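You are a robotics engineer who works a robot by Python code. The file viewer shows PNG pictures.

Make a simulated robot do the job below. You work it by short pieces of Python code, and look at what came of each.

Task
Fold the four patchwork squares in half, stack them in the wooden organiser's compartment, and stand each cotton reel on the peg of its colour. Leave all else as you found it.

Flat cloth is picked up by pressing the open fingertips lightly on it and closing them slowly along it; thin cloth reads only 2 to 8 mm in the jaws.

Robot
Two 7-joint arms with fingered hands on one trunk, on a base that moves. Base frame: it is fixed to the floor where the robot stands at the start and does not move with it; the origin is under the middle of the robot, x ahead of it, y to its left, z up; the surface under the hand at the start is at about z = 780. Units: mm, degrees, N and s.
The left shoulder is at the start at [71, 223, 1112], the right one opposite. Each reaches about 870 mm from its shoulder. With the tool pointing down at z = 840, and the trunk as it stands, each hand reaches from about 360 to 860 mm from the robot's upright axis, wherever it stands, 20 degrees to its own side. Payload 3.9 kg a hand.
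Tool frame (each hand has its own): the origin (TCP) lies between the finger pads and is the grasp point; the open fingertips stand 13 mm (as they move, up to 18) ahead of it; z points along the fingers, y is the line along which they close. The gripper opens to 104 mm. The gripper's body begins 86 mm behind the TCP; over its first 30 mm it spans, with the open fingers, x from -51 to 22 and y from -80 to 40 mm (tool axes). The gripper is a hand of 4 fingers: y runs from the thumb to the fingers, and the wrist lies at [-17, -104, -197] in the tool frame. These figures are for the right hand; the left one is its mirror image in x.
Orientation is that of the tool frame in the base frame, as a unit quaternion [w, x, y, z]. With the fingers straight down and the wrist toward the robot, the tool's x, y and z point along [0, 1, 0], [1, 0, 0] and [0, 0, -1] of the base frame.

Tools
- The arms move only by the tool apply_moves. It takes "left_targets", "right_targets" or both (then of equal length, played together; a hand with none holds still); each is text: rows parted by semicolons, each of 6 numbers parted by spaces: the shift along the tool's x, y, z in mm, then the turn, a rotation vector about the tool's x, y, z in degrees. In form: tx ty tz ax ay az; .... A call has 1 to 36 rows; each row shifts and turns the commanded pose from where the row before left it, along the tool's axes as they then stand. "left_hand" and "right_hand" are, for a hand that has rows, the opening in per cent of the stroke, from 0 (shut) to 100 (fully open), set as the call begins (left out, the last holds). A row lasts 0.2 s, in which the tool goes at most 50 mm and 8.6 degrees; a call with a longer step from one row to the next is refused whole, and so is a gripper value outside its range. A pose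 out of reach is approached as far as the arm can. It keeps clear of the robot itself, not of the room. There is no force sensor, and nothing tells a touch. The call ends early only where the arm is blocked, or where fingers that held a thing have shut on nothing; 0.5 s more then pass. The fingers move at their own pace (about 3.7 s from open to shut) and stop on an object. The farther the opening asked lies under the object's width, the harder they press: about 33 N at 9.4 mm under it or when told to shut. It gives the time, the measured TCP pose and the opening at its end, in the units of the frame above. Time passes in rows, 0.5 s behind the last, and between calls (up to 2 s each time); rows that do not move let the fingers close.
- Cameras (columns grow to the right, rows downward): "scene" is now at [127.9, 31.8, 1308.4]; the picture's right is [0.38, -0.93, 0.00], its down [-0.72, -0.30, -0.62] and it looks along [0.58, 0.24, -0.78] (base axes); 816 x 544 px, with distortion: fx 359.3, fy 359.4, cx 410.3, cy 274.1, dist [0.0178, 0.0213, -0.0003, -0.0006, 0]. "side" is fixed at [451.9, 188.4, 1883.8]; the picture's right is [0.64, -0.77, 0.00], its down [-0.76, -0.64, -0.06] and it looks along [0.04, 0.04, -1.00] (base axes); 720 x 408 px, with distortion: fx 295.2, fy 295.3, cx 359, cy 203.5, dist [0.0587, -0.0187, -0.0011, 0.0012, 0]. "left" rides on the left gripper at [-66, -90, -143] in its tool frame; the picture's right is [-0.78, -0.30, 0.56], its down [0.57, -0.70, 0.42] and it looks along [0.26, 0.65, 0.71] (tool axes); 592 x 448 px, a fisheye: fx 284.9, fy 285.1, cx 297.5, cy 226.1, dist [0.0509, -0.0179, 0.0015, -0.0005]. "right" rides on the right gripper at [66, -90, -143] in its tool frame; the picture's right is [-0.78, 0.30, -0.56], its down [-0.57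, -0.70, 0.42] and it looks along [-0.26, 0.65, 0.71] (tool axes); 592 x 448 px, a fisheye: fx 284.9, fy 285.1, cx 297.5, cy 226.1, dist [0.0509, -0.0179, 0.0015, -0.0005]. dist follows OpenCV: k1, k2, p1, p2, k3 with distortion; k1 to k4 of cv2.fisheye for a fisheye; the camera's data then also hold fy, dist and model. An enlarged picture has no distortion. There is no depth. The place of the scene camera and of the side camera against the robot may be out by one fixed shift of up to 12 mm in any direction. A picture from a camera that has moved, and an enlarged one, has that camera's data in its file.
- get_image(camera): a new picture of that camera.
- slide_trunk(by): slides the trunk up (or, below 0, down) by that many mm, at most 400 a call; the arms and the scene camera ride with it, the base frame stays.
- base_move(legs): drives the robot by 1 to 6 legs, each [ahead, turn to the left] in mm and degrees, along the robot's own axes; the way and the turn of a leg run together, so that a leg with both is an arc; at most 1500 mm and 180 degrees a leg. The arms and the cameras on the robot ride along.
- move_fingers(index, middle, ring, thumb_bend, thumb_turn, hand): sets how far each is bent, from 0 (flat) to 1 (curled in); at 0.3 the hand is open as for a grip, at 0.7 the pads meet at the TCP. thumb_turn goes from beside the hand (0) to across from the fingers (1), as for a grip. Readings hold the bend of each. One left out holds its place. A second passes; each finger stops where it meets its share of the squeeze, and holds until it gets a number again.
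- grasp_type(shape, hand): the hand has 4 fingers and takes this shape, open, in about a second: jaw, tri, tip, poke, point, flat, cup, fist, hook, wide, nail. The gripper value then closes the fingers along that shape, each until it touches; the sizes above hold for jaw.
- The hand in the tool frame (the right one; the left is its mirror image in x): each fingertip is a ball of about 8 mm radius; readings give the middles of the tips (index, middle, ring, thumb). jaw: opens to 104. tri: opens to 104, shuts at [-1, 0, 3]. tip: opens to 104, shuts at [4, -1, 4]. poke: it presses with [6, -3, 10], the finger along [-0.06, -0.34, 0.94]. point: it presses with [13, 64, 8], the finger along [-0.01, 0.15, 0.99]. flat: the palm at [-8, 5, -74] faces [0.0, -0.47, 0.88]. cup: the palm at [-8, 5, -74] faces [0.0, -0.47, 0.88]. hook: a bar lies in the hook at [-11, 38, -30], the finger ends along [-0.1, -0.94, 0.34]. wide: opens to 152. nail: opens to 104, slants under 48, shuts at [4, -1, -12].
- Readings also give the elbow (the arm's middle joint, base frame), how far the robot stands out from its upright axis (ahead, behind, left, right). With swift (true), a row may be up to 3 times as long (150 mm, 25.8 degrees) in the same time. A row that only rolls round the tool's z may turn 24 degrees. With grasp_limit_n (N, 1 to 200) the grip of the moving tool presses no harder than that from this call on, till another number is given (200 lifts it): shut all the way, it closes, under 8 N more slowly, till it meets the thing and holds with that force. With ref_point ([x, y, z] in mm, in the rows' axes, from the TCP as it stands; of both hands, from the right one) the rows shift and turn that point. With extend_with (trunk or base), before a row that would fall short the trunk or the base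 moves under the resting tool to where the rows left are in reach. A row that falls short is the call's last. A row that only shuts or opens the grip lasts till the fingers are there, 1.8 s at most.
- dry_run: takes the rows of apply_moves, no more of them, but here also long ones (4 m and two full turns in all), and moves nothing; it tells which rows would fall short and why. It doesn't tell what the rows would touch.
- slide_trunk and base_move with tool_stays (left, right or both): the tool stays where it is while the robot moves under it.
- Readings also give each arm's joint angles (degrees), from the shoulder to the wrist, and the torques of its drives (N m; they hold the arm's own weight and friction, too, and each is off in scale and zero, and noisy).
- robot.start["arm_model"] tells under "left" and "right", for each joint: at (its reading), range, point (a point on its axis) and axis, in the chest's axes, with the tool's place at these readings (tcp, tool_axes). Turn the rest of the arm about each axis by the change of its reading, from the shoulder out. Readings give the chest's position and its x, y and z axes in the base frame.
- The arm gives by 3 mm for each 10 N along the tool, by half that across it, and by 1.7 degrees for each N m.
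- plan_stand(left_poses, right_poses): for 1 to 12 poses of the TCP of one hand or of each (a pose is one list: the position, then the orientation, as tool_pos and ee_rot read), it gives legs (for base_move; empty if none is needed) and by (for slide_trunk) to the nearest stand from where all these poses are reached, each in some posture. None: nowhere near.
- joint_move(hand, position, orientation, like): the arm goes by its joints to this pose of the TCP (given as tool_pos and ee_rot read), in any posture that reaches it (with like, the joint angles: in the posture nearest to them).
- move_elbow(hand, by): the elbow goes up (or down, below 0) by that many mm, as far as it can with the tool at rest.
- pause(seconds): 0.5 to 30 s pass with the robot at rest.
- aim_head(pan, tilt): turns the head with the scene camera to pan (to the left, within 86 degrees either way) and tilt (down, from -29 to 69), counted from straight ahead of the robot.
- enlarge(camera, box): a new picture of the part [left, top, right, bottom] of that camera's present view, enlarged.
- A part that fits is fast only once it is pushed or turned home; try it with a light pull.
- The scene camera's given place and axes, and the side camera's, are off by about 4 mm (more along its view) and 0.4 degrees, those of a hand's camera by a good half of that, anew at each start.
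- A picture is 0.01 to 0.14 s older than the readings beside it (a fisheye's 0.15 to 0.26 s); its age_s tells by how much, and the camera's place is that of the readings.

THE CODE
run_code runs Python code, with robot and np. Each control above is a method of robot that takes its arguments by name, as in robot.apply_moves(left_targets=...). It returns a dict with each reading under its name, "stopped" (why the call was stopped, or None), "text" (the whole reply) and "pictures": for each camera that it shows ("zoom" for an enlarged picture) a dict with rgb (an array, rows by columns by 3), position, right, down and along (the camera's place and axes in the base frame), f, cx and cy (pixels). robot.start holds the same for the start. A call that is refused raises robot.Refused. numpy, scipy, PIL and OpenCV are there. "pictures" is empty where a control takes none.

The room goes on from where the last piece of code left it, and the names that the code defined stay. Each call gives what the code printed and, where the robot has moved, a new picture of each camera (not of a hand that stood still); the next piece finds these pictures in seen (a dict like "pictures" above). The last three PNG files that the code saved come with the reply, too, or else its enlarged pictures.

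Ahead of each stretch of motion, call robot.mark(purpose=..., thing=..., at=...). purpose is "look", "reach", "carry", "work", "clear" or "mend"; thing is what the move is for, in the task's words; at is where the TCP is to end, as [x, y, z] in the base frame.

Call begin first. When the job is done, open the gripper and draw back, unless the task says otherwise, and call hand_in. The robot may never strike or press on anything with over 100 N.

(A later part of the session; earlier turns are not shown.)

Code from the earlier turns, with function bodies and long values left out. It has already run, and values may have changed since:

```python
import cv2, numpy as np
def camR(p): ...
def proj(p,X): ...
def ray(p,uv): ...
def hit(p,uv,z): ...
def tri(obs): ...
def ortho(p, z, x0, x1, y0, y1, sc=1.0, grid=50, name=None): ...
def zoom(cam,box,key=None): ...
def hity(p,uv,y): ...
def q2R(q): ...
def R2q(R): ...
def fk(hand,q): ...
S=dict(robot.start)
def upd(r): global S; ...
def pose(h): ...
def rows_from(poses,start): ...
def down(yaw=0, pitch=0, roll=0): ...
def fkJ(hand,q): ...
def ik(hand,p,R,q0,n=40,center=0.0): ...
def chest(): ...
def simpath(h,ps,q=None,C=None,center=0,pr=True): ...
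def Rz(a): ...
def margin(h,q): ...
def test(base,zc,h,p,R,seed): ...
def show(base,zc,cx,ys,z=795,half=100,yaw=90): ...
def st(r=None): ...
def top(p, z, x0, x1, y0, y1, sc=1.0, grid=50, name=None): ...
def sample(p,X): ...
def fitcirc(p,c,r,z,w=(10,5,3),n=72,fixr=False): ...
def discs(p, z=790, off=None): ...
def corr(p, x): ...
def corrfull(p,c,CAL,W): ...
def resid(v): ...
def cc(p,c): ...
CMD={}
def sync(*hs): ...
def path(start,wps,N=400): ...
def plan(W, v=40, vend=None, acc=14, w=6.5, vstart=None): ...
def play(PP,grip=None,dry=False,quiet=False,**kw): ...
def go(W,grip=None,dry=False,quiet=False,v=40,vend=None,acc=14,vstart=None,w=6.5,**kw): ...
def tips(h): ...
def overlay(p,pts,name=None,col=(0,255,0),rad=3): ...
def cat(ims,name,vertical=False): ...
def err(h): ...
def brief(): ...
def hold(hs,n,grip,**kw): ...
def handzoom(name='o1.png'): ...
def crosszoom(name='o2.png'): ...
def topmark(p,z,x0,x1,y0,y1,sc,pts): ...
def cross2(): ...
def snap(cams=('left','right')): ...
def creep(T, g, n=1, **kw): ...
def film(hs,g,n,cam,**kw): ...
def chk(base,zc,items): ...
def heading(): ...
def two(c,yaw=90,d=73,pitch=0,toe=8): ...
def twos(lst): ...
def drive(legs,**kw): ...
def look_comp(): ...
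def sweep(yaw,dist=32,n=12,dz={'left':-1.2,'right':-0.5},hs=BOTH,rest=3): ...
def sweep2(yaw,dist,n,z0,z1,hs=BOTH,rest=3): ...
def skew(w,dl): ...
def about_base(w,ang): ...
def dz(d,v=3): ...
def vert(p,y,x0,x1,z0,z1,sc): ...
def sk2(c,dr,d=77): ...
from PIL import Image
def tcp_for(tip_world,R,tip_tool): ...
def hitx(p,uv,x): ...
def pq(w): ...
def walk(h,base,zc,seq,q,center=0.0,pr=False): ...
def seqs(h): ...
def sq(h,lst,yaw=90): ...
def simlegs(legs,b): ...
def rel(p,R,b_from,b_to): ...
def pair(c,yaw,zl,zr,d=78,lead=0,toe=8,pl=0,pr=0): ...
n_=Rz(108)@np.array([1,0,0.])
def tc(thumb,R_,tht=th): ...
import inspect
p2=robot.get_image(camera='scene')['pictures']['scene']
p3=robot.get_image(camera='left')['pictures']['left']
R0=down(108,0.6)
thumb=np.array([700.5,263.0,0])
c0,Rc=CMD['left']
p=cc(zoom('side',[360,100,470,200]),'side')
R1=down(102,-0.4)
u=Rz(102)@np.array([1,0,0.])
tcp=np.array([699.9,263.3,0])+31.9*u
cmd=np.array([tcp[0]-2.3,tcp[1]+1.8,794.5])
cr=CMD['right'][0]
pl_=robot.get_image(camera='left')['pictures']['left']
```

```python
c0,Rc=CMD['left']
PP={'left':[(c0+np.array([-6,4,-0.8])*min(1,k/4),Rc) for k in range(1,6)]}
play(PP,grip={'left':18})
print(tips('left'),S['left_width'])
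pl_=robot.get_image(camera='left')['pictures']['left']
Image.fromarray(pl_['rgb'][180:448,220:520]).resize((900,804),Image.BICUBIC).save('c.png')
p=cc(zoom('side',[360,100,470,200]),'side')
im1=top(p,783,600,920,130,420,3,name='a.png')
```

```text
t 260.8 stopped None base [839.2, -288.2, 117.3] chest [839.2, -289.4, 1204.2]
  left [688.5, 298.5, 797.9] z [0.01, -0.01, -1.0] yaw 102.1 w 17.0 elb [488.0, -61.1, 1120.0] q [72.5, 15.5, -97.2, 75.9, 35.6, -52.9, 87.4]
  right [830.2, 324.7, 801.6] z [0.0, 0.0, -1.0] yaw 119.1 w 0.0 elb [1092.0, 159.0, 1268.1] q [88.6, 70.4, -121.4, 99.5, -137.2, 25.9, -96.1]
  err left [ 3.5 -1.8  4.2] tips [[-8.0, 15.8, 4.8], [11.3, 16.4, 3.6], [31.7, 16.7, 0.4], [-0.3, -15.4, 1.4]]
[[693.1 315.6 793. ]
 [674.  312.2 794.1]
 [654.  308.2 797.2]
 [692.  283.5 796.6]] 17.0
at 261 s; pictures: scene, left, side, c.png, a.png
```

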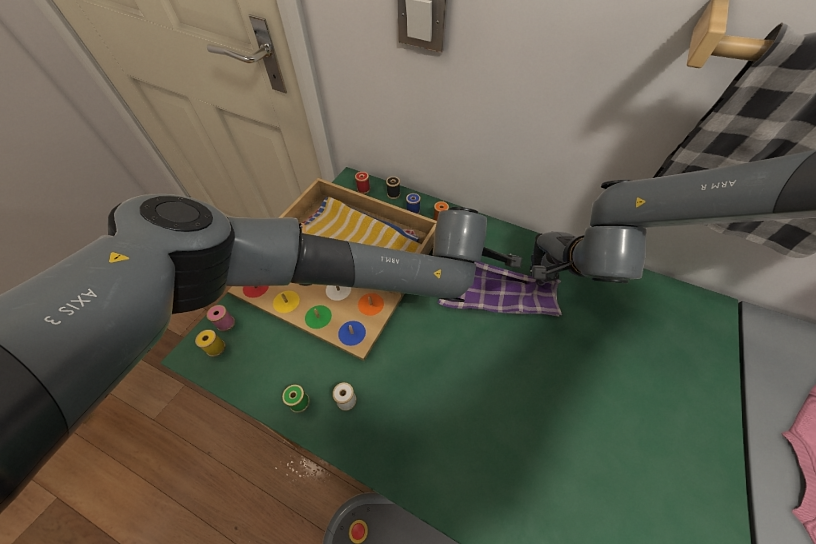

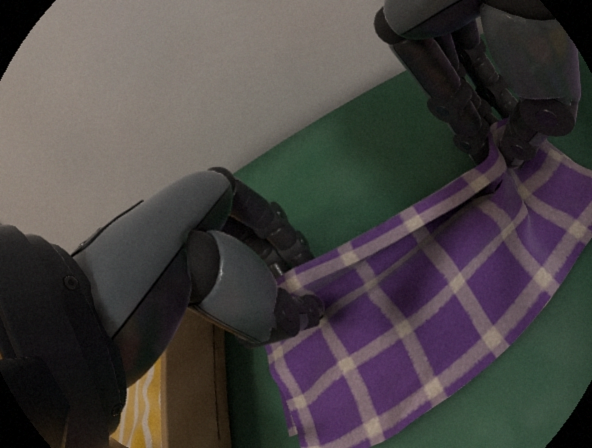

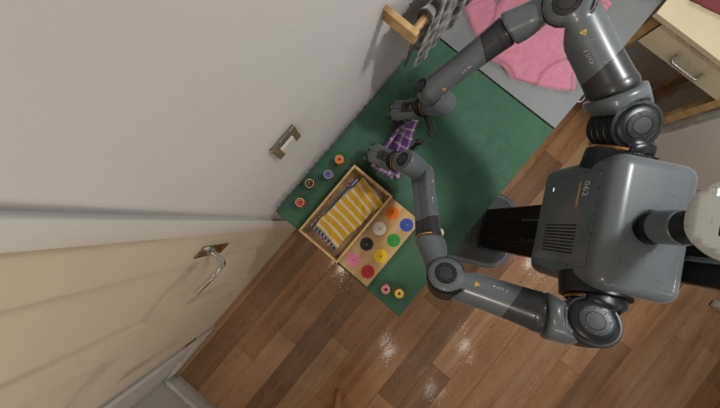

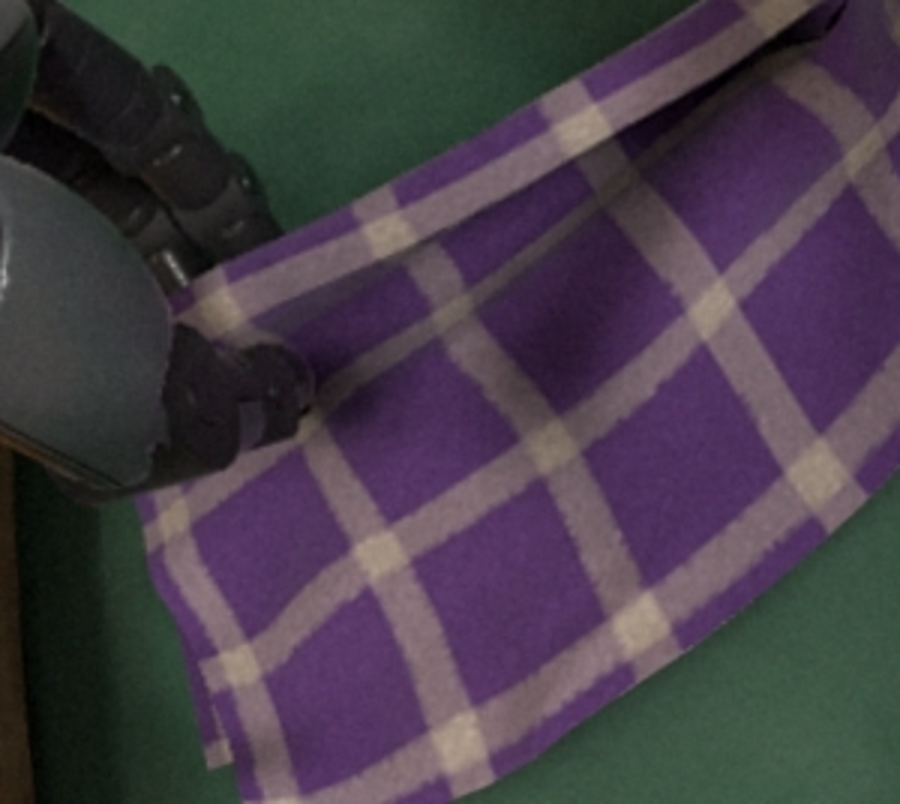

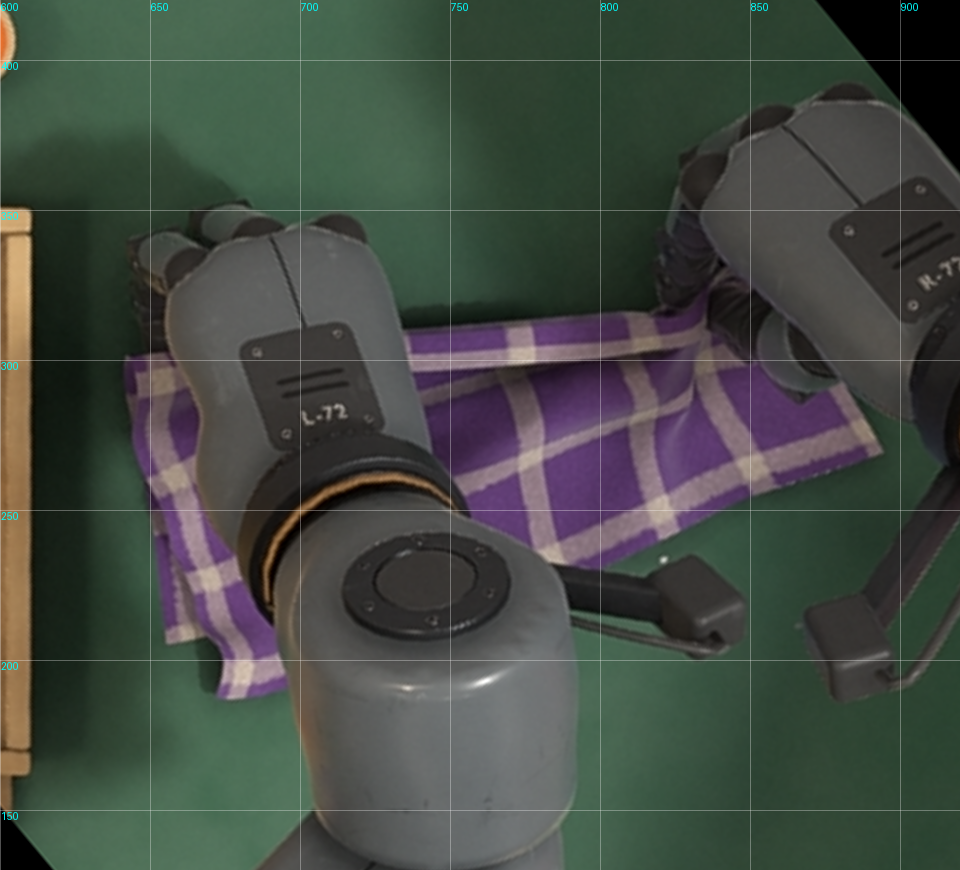

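```python
c0,Rc=CMD['left']
u=Rz(102)@np.array([1,0,0.])
go({'left':[(c0+[0,0,8],Rc)]},v=8,vend=8,quiet=True)
c1=c0-9*u+[0,0,0]; c1[2]=794.0
R2=down(102,1.5)
PP={'left':[(c0+[0,0,10]+(c1-c0)*k/3,down(102,-0.4+1.9*k/3)) for k in range(1,4)]+[(c1+[0,0,z],R2) for z in (8,3,0)]}
play(PP,grip={'left':34})
print(tips('left'),S['left_width'])
pl_=robot.get_image(camera='left')['pictures']['left']
Image.fromarray(pl_['rgb'][180:448,220:520]).resize((900,804),Image.BICUBIC).save('c.png')
p=cc(zoom('side',[360,100,470,200]),'side')
im1=top(p,783,600,920,130,420,3,name='a.png')
```

```text
t 263.3 stopped None base [839.2, -288.2, 117.3] chest [839.3, -290.0, 1204.3]
  left [690.2, 289.3, 799.0] z [-0.0, 0.02, -1.0] yaw 102.1 w 34.6 elb [480.1, -66.0, 1117.1] q [71.4, 17.0, -97.3, 79.2, 31.3, -54.5, 90.1]
  right [830.3, 324.3, 802.0] z [0.0, 0.0, -1.0] yaw 119.1 w 0.0 elb [1092.0, 159.0, 1268.1] q [88.6, 70.4, -121.4, 99.5, -137.2, 25.9, -96.1]
  err left [ 3.4 -2.2  5. ] tips [[-8.6, 26.2, 3.5], [10.7, 26.3, 4.4], [31.5, 25.9, -0.5], [0.7, -26.0, 3.1]]
[[693.1 316.8 796.1]
 [674.2 312.9 795.2]
 [654.  308.  800.1]
 [694.9 263.8 795.3]] 34.6
at 263 s; pictures: scene, left, side, c.png, a.png
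```

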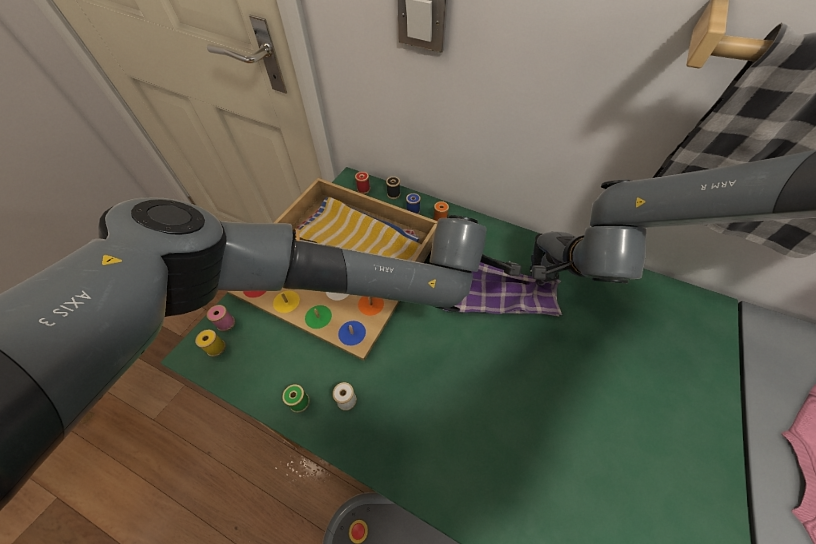

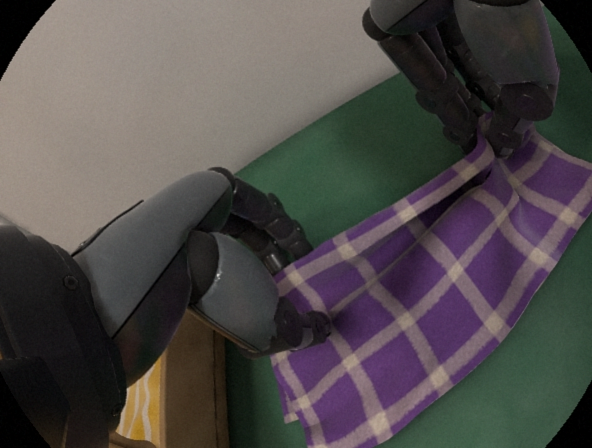

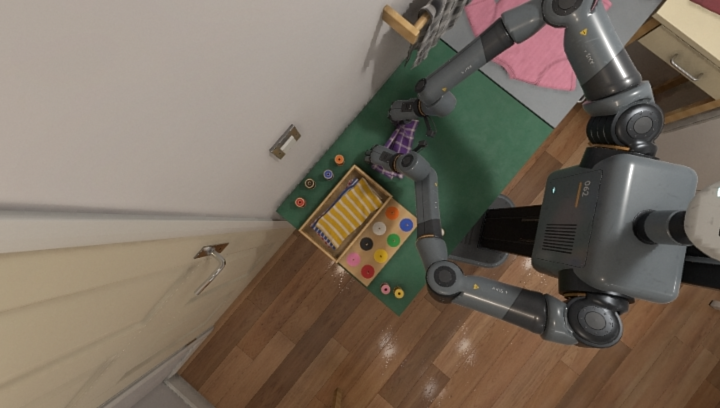

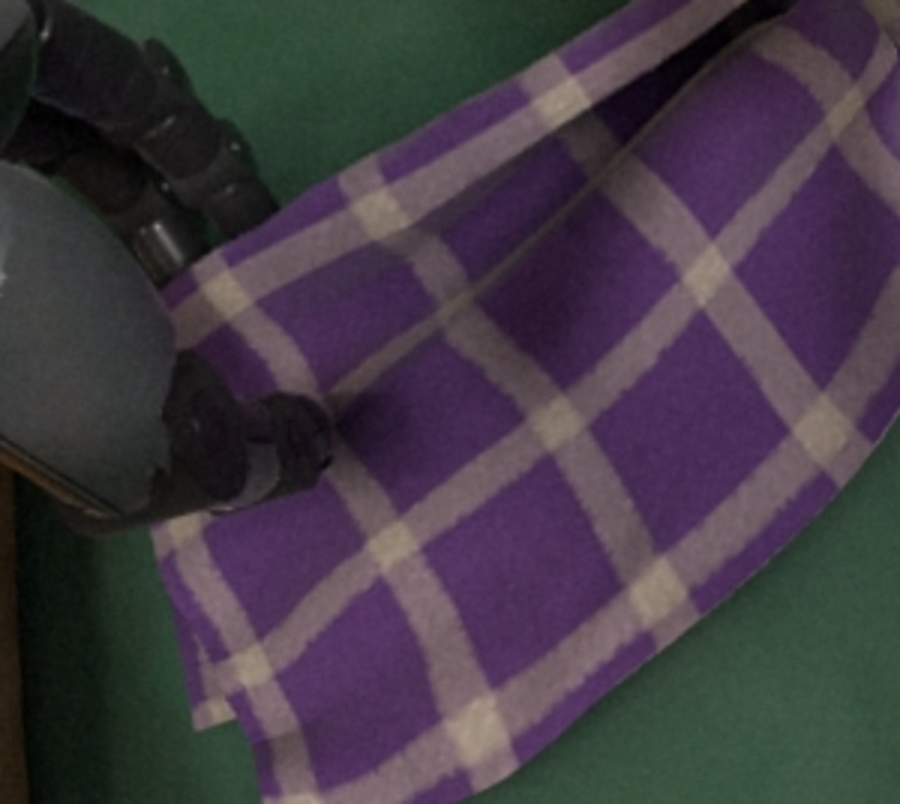

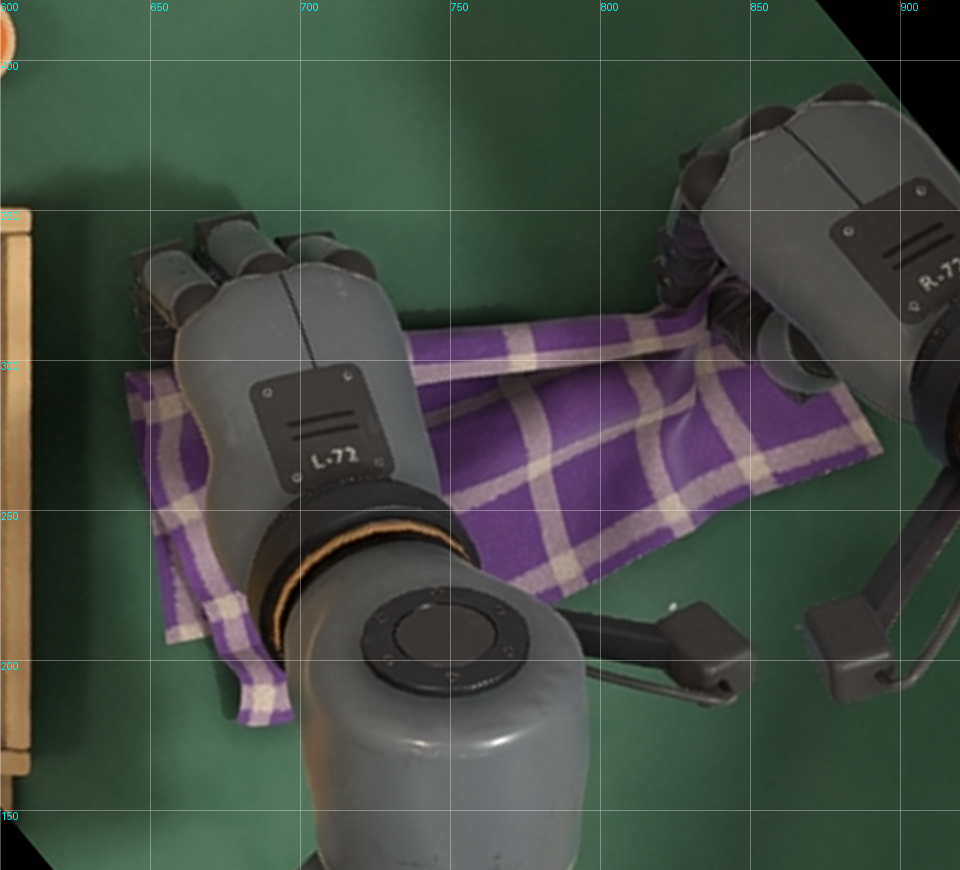

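```python
c0,Rc=CMD['left']
PP={'left':[(c0+np.array([-8,11,0.2])*min(1,k/4),down(102,1.5+2.7*min(1,k/4))) for k in range(1,6)]}
play(PP,grip={'left':18})
print(tips('left'),S['left_width'])
pl_=robot.get_image(camera='left')['pictures']['left']
Image.fromarray(pl_['rgb'][180:448,220:520]).resize((900,804),Image.BICUBIC).save('c.png')
p=cc(zoom('side',[360,100,470,200]),'side')
im1=top(p,783,600,920,130,420,3,name='a.png')
```

```text
t 264.9 stopped None base [839.2, -288.1, 117.3] chest [839.3, -289.1, 1204.0]
  left [681.7, 300.3, 796.2] z [-0.02, 0.07, -1.0] yaw 101.8 w 14.1 elb [479.8, -68.0, 1112.0] q [70.5, 16.9, -97.7, 77.3, 27.2, -52.7, 91.6]
  right [829.8, 324.8, 801.3] z [0.0, 0.0, -1.0] yaw 119.1 w 0.0 elb [1092.0, 159.0, 1268.1] q [88.6, 70.4, -121.4, 99.5, -137.2, 25.9, -96.1]
  err left [ 2.9 -2.2  2. ] tips [[-7.7, 7.8, 2.2], [11.4, 9.8, 2.2], [29.7, 8.9, 0.3], [-1.2, -7.0, -0.9]]
[[687.6 309.6 794.5]
 [668.5 307.7 794.7]
 [650.8 302.9 796.6]
 [684.3 293.7 796.6]] 14.1
at 266 s; pictures: scene, left, side, c.png, a.png
```

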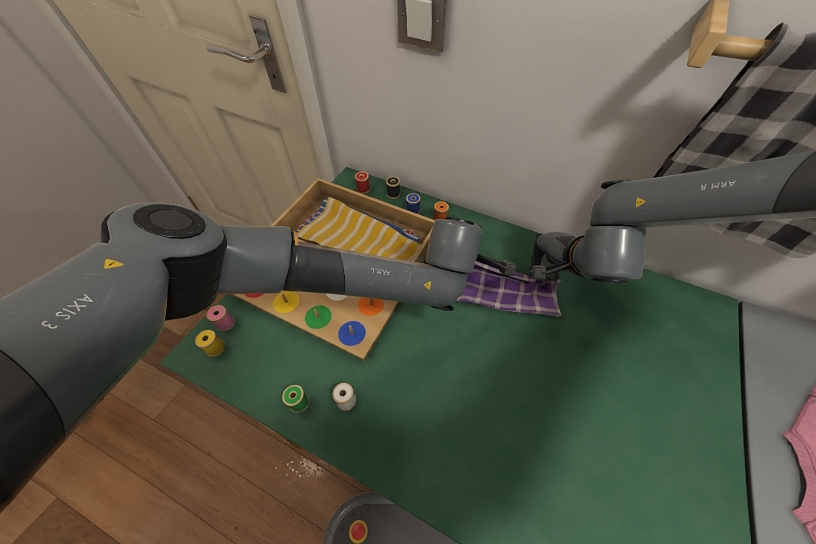

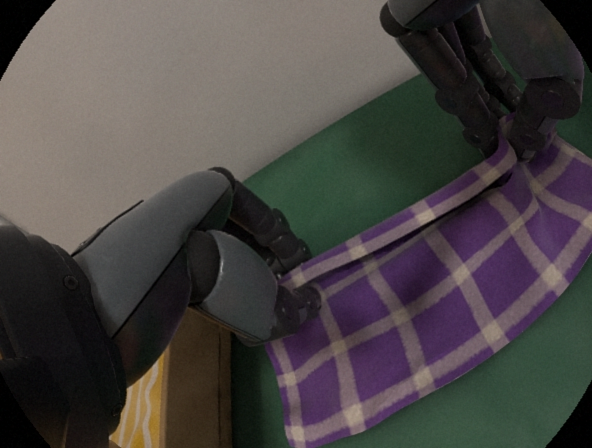

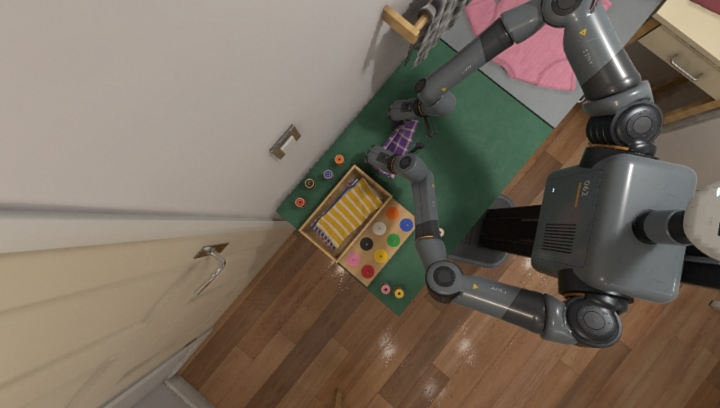

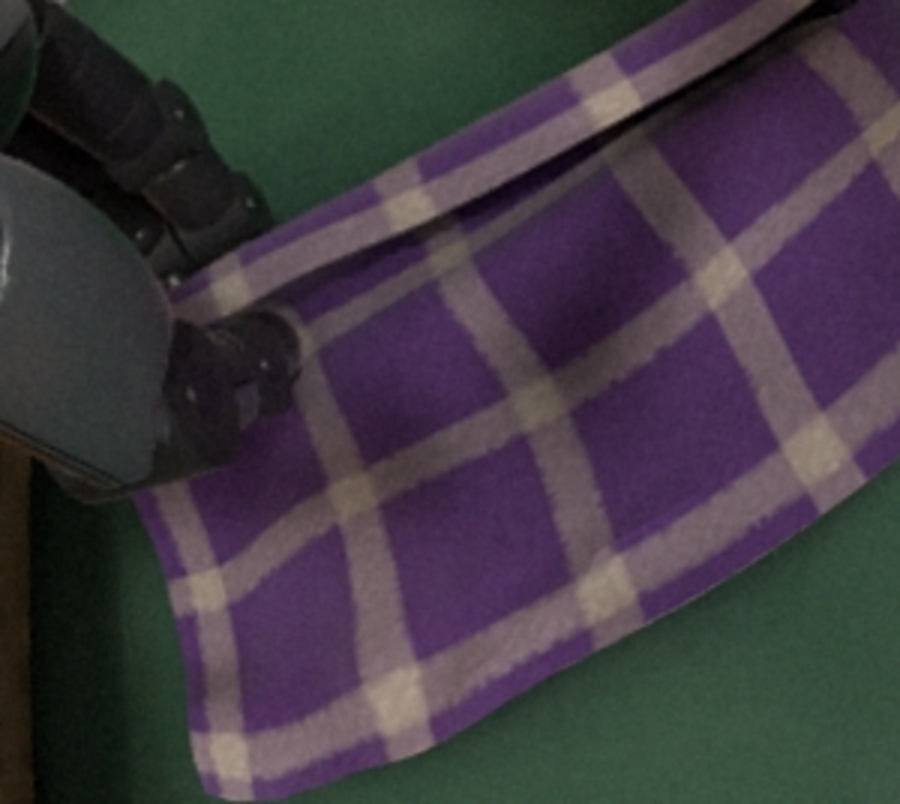

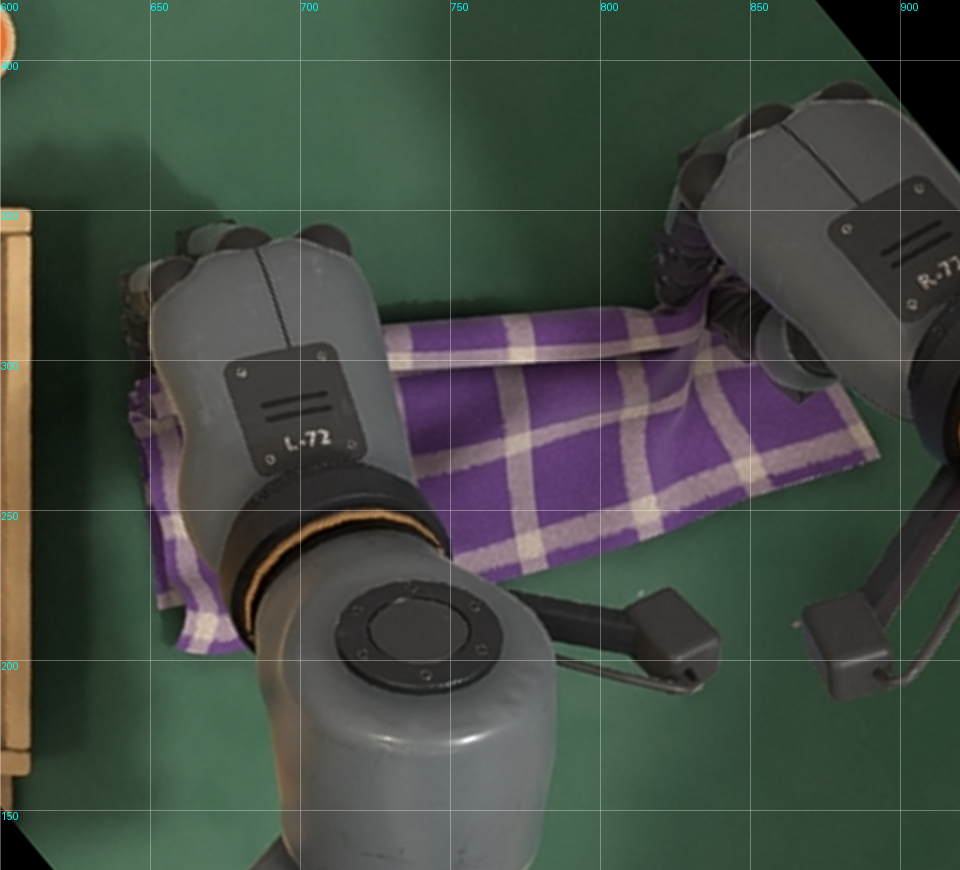

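```python
c0,Rc=CMD['left']
play({'left':[(c0+[0,0,-0.5],Rc)]*3},grip={'left':0})
print(tips('left'),S['left_width'])
pl_=robot.get_image(camera='left')['pictures']['left']
Image.fromarray(pl_['rgb'][180:448,220:520]).resize((900,804),Image.BICUBIC).save('c.png')
```

```text
t 266.9 stopped None base [839.2, -288.2, 117.3] chest [839.4, -289.5, 1204.1]
  left [682.3, 300.5, 798.1] z [-0.02, 0.07, -1.0] yaw 101.8 w 0.0 elb [479.1, -67.9, 1112.9] q [70.5, 17.0, -97.6, 77.4, 27.1, -52.7, 91.6]
  right [830.0, 324.5, 801.5] z [0.0, 0.0, -1.0] yaw 119.1 w 0.0 elb [1092.0, 159.0, 1268.1] q [88.6, 70.3, -121.4, 99.5, -137.2, 25.9, -96.0]
  err left [ 3.5 -2.   4.4] tips [[-6.9, 6.6, 4.5], [11.1, 5.4, 3.4], [29.5, 0.8, 1.2], [-0.7, -8.4, 1.1]]
[[687.6 308.7 794.1]
 [670.3 303.7 795.1]
 [653.2 295.3 797. ]
 [684.7 292.5 796.4]] 0.0
at 267 s; pictures: scene, left, side, c.png
```

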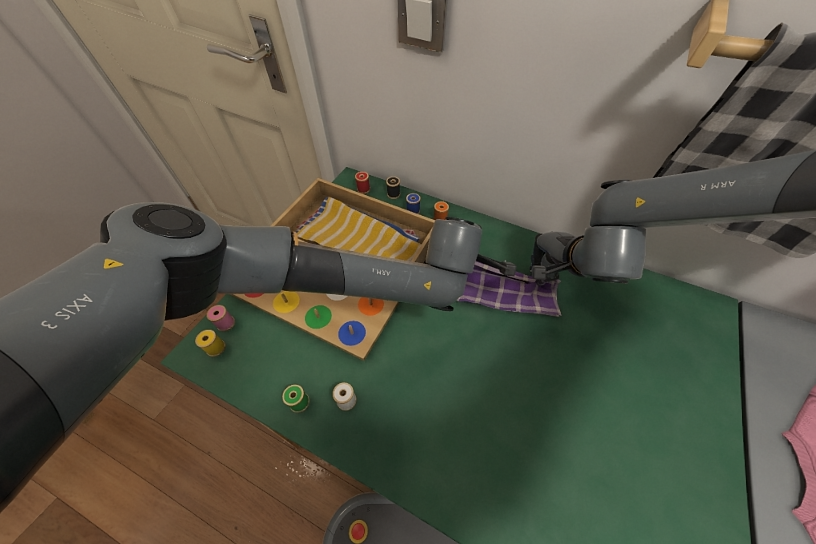

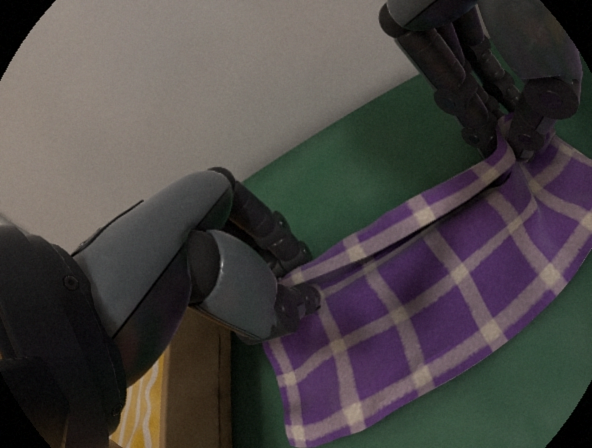

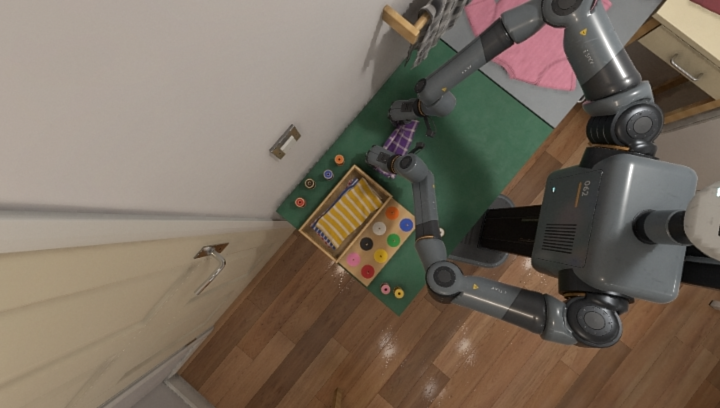

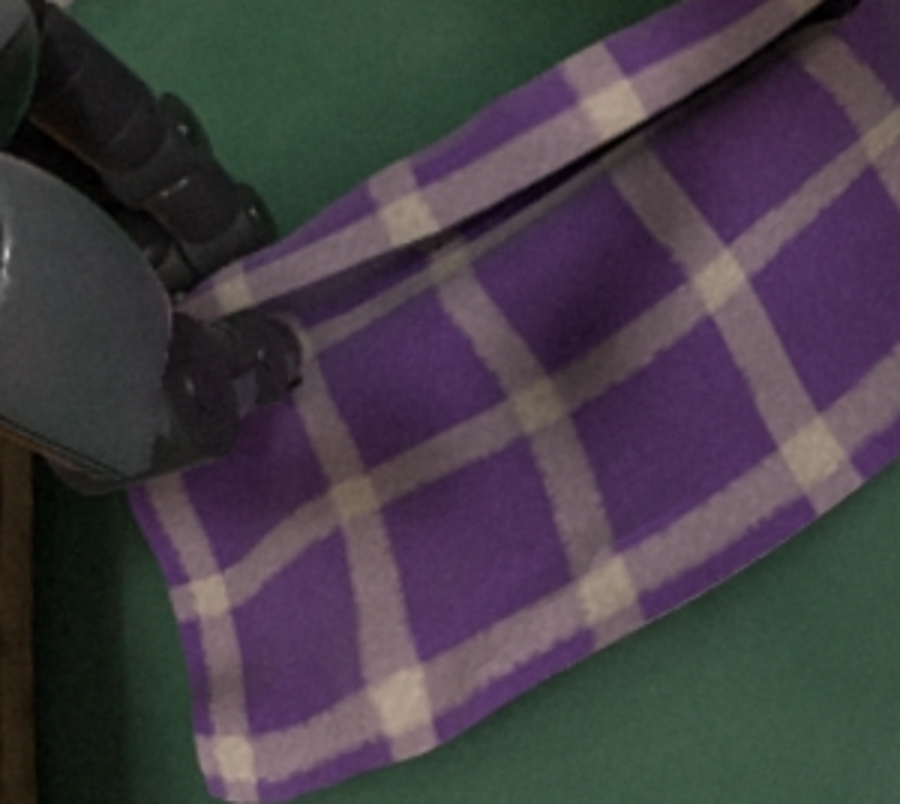

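```python
robot.mark(purpose='carry',thing='purple patchwork square',at=[452,270,830])
cl,Rl=CMD['left'];cr,Rr_=CMD['right']
print(cl,cr,np.linalg.norm((pose('left')[0]-pose('right')[0])[:2]))
go({'left':[(cl+[0,-4,22],down(99,2)),(cl+[-3,-18,62],down(95,0))],'right':[(cr+[-1,-4,14],down(117)),(cr+[-3,-18,48],down(113))]},v=14,vend=10)
pl_=robot.get_image(camera='left')['pictures']['left']
Image.fromarray(pl_['rgb']).resize((1184,896),Image.BICUBIC).save('c.png')
```

```text
[678.8 302.5 793.7] [830.3 329.2 799. ] 149.63719457407643
t 268.4 stopped None base [839.2, -288.2, 117.3] chest [839.2, -289.2, 1203.8]
  left [679.2, 281.4, 857.8] z [0.0, -0.0, -1.0] yaw 95.0 w 0.0 elb [445.9, -70.9, 1161.1] q [77.6, 25.7, -95.3, 90.3, 39.3, -53.4, 81.7]
  right [827.1, 306.4, 848.9] z [0.0, -0.0, -1.0] yaw 113.1 w 0.0 elb [1109.2, 145.8, 1295.0] q [95.6, 75.5, -122.0, 108.5, -132.9, 34.7, -94.1]
  err left [ 3.4 -3.1  2.1] tips [[-7.1, 5.9, 4.5], [10.6, 3.9, 3.8], [29.5, -0.4, 1.3], [0.9, -7.7, 1.8]]
  err right [-0.2 -4.8  1.9] tips [[7.4, -0.1, 3.5], [-11.2, 1.7, 5.4], [-28.5, -0.1, 0.0], [-2.3, -14.3, 1.5]]
at 269 s; pictures: scene, right, left, side, c.png
```

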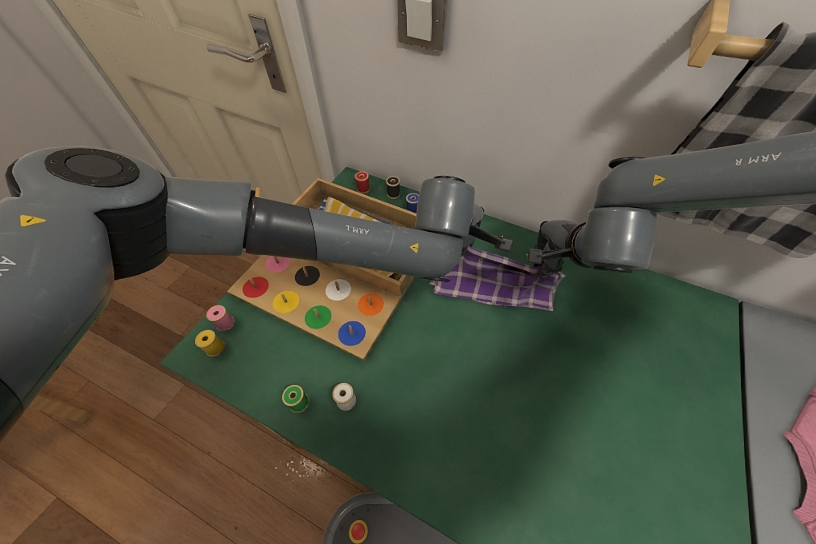

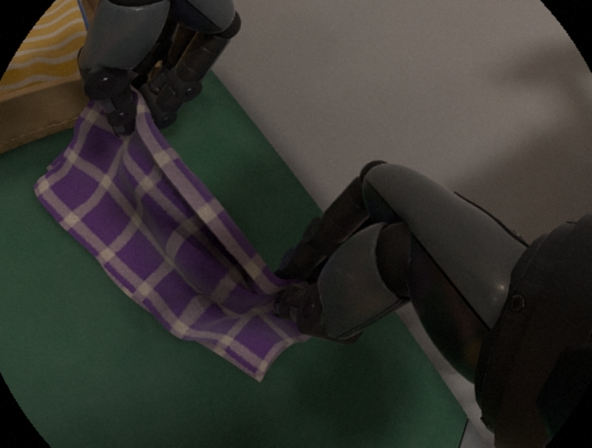

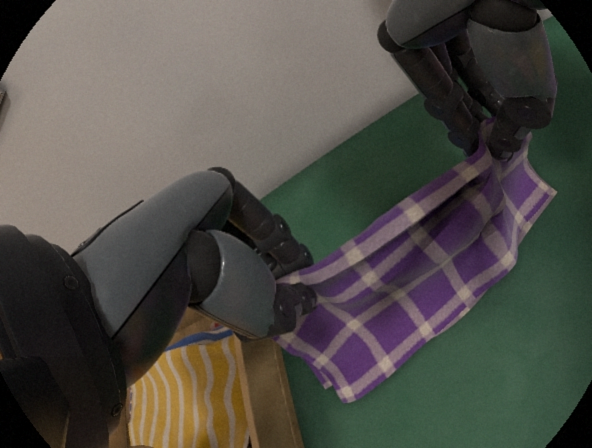

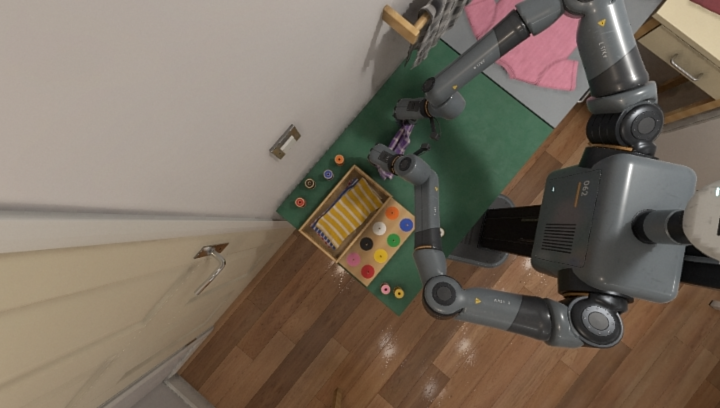

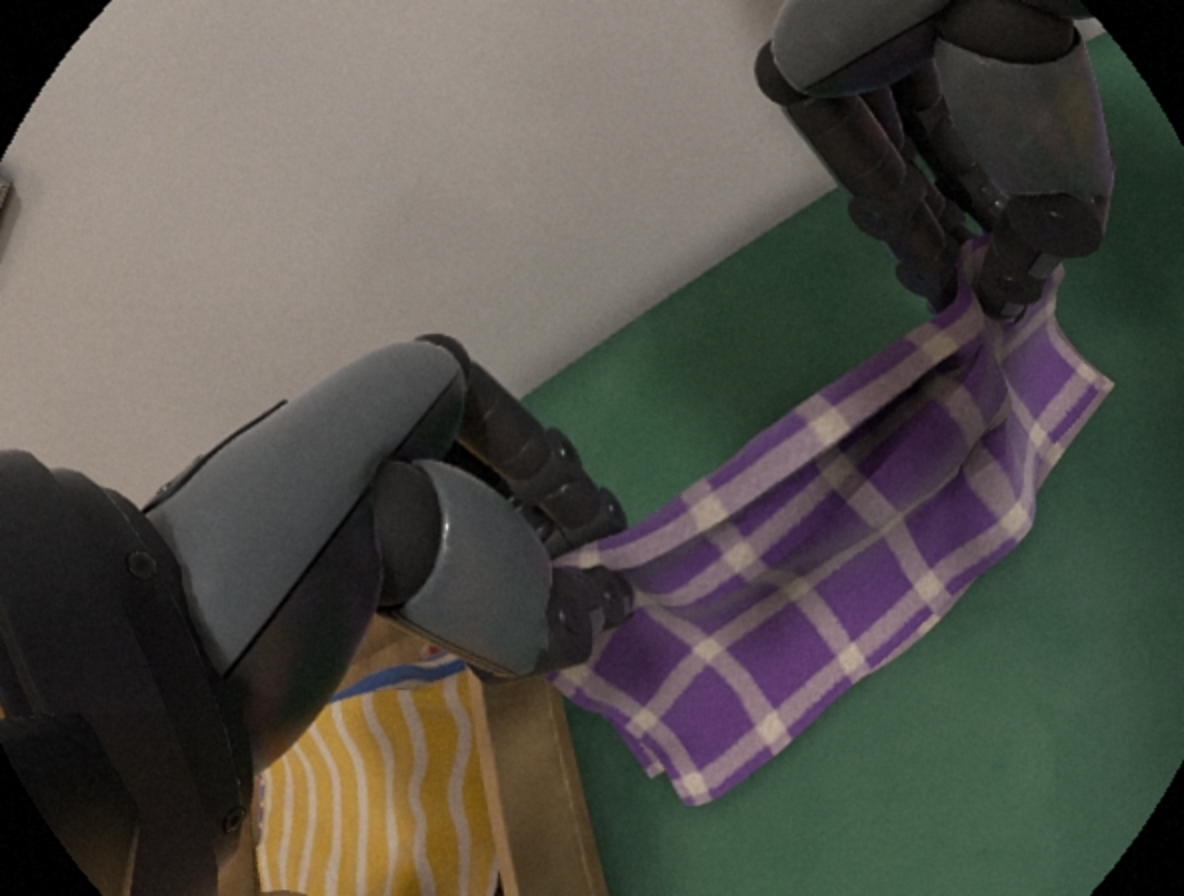

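```python
W=twos([pair((738,262),100,922,910,d=77),pair((650,200),97,958,946,d=77),pair((530,150),93,958,946,d=77),pair((458,150),90,948,936,d=77),pair((450,205),90,912,900,d=77,lead=6)])
go(W,dry=True,v=38,vend=10)
```

```text
rows 15 every row is in reach
left fingertips at the last pose, as now bent (base frame): [[384.0, 213.0, 910.0], [366.0, 214.0, 910.0], [347.0, 213.0, 913.0], [374.0, 202.0, 913.0]]
right fingertips at the last pose, as now bent (base frame): [[519.0, 200.0, 899.0], [536.0, 204.0, 897.0], [555.0, 205.0, 902.0], [530.0, 187.0, 900.0]]
at 269 s; pictures: scene, side
```

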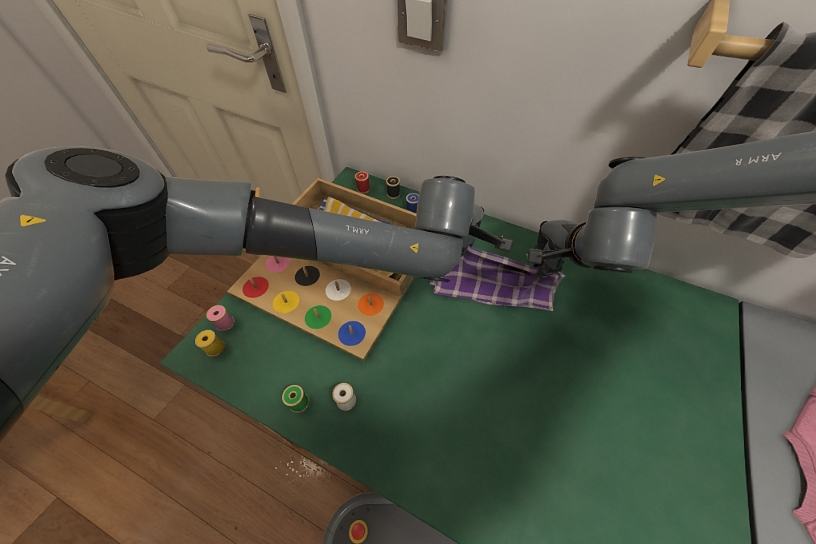

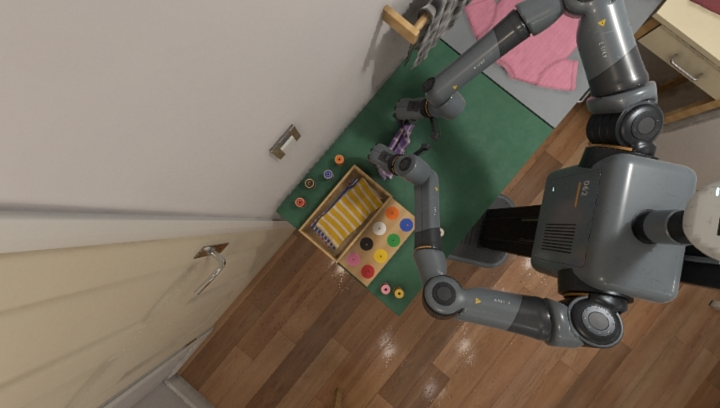

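```python
W=twos([pair((744,266),100,935,923,d=77),pair((685,215),97,966,954,d=77),pair((540,148),93,962,950,d=77),pair((460,146),90,946,934,d=77),pair((450,205),90,912,900,d=77,lead=6)])
go(W,v=34,vend=10)
p=cc(zoom('side',[300,155,405,260]),'side')
im1=top(p,810,290,620,120,360,2.6,name='a.png')
```

```text
t 272.3 stopped None base [839.2, -288.2, 117.3] chest [838.7, -289.3, 1203.0]
  left [376.6, 208.8, 913.5] z [0.0, 0.0, -1.0] yaw 82.1 w 0.0 elb [327.8, -220.2, 1240.1] q [79.4, 67.3, -95.4, 98.7, 79.7, -29.1, 20.8]
  right [526.2, 200.9, 901.5] z [0.0, -0.0, -1.0] yaw 97.9 w 0.0 elb [851.1, 140.9, 1269.9] q [100.2, 23.7, -102.9, 77.9, -111.1, 68.1, -76.9]
  err left [ 3.6 -2.2  1.5] tips [[-6.7, 4.9, 4.0], [10.6, 3.9, 3.8], [29.5, -0.4, 1.3], [1.9, -7.2, 0.9]]
  err right [-0.8 -4.1  1.5] tips [[7.4, -0.1, 3.5], [-11.2, 1.7, 5.4], [-28.5, -0.1, 0.0], [-2.3, -14.3, 1.5]]
at 272 s; pictures: scene, right, left, side, a.png
```

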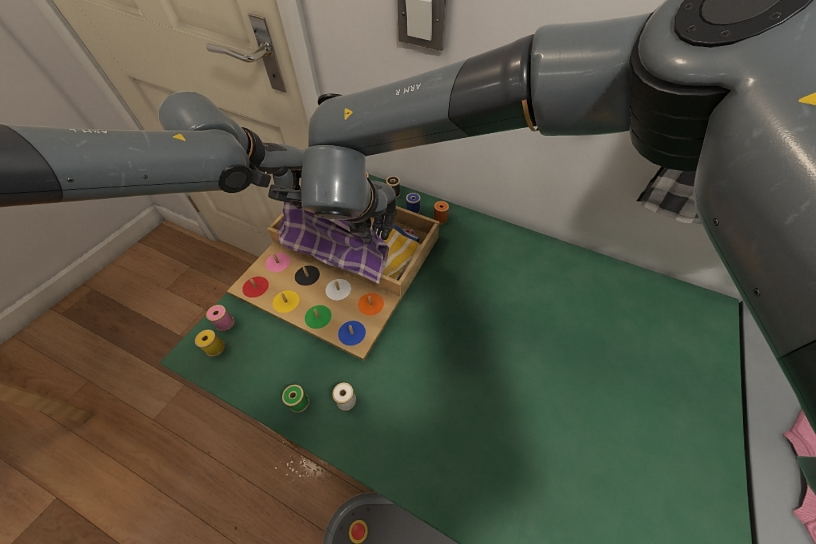

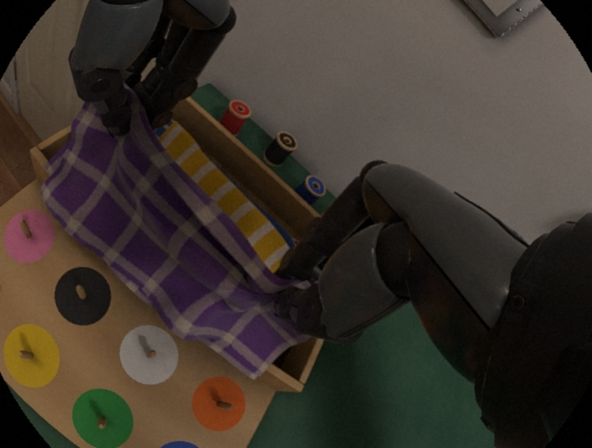

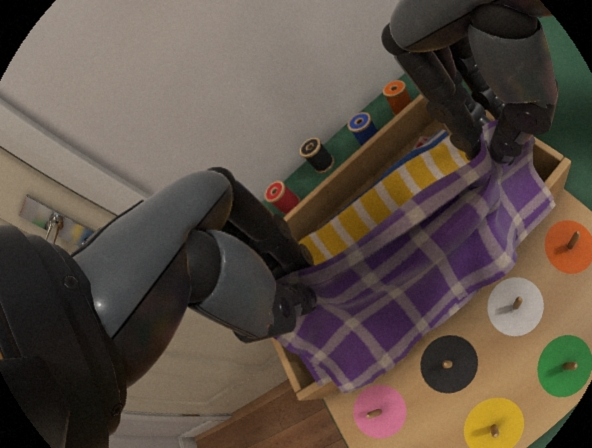

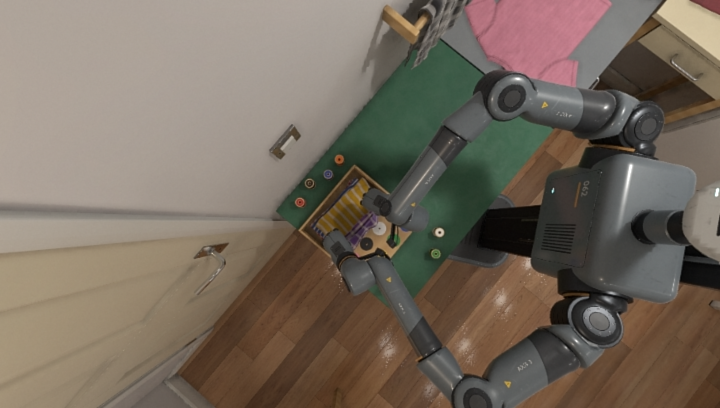

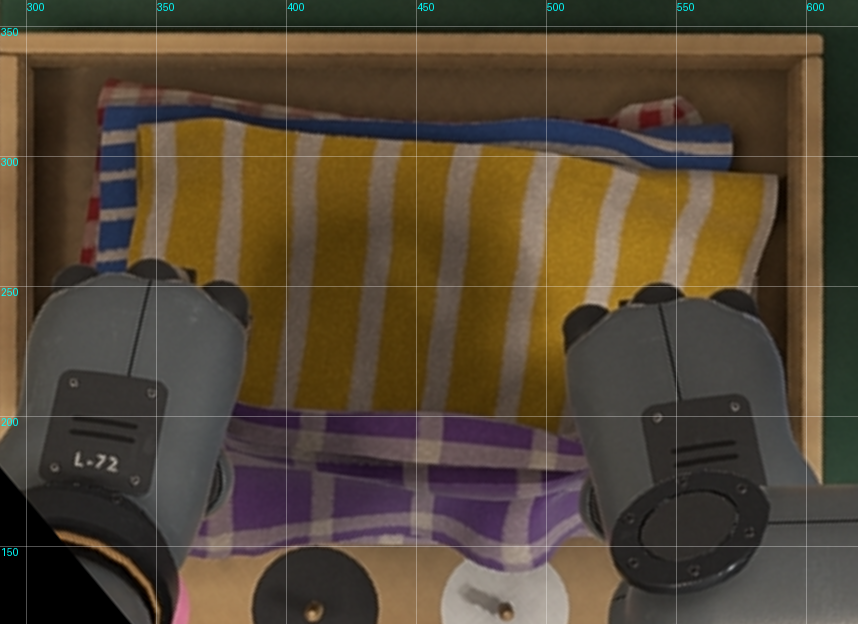

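```python
robot.mark(purpose='carry',thing='purple patchwork square',at=[450,276,832])
W=twos([pair((450,250),90,878,866,d=77,lead=10),pair((450,272),90,846,836,d=77,lead=10)])
go(W,v=18,vend=6)
p=cc(zoom('side',[300,155,405,260]),'side')
im1=top(p,812,290,620,120,360,2.6,name='a.png')
pl_=robot.get_image(camera='left')['pictures']['left']
Image.fromarray(pl_['rgb']).resize((1184,896),Image.BICUBIC).save('c.png')
```

```text
t 273.9 stopped None base [839.2, -288.2, 117.3] chest [839.0, -289.0, 1202.7]
  left [376.8, 280.3, 847.3] z [0.0, 0.0, -1.0] yaw 82.1 w 0.0 elb [367.1, -143.0, 1187.1] q [75.4, 47.5, -94.3, 73.2, 88.8, -26.8, 9.0]
  right [526.7, 267.8, 838.6] z [0.0, 0.0, -1.0] yaw 98.0 w 0.0 elb [846.2, 142.0, 1219.0] q [91.6, 20.0, -105.4, 62.2, -113.5, 59.2, -84.9]
  err left [ 3.8 -1.7  1.3] tips [[-6.7, 4.9, 4.0], [10.6, 3.9, 3.8], [29.5, -0.4, 1.3], [1.9, -7.2, 0.9]]
  err right [-0.3 -4.2  2.6] tips [[7.4, -0.1, 3.5], [-11.2, 1.7, 5.4], [-28.5, -0.1, 0.0], [-2.3, -14.3, 1.5]]
at 274 s; pictures: scene, right, left, side, a.png, c.png
```

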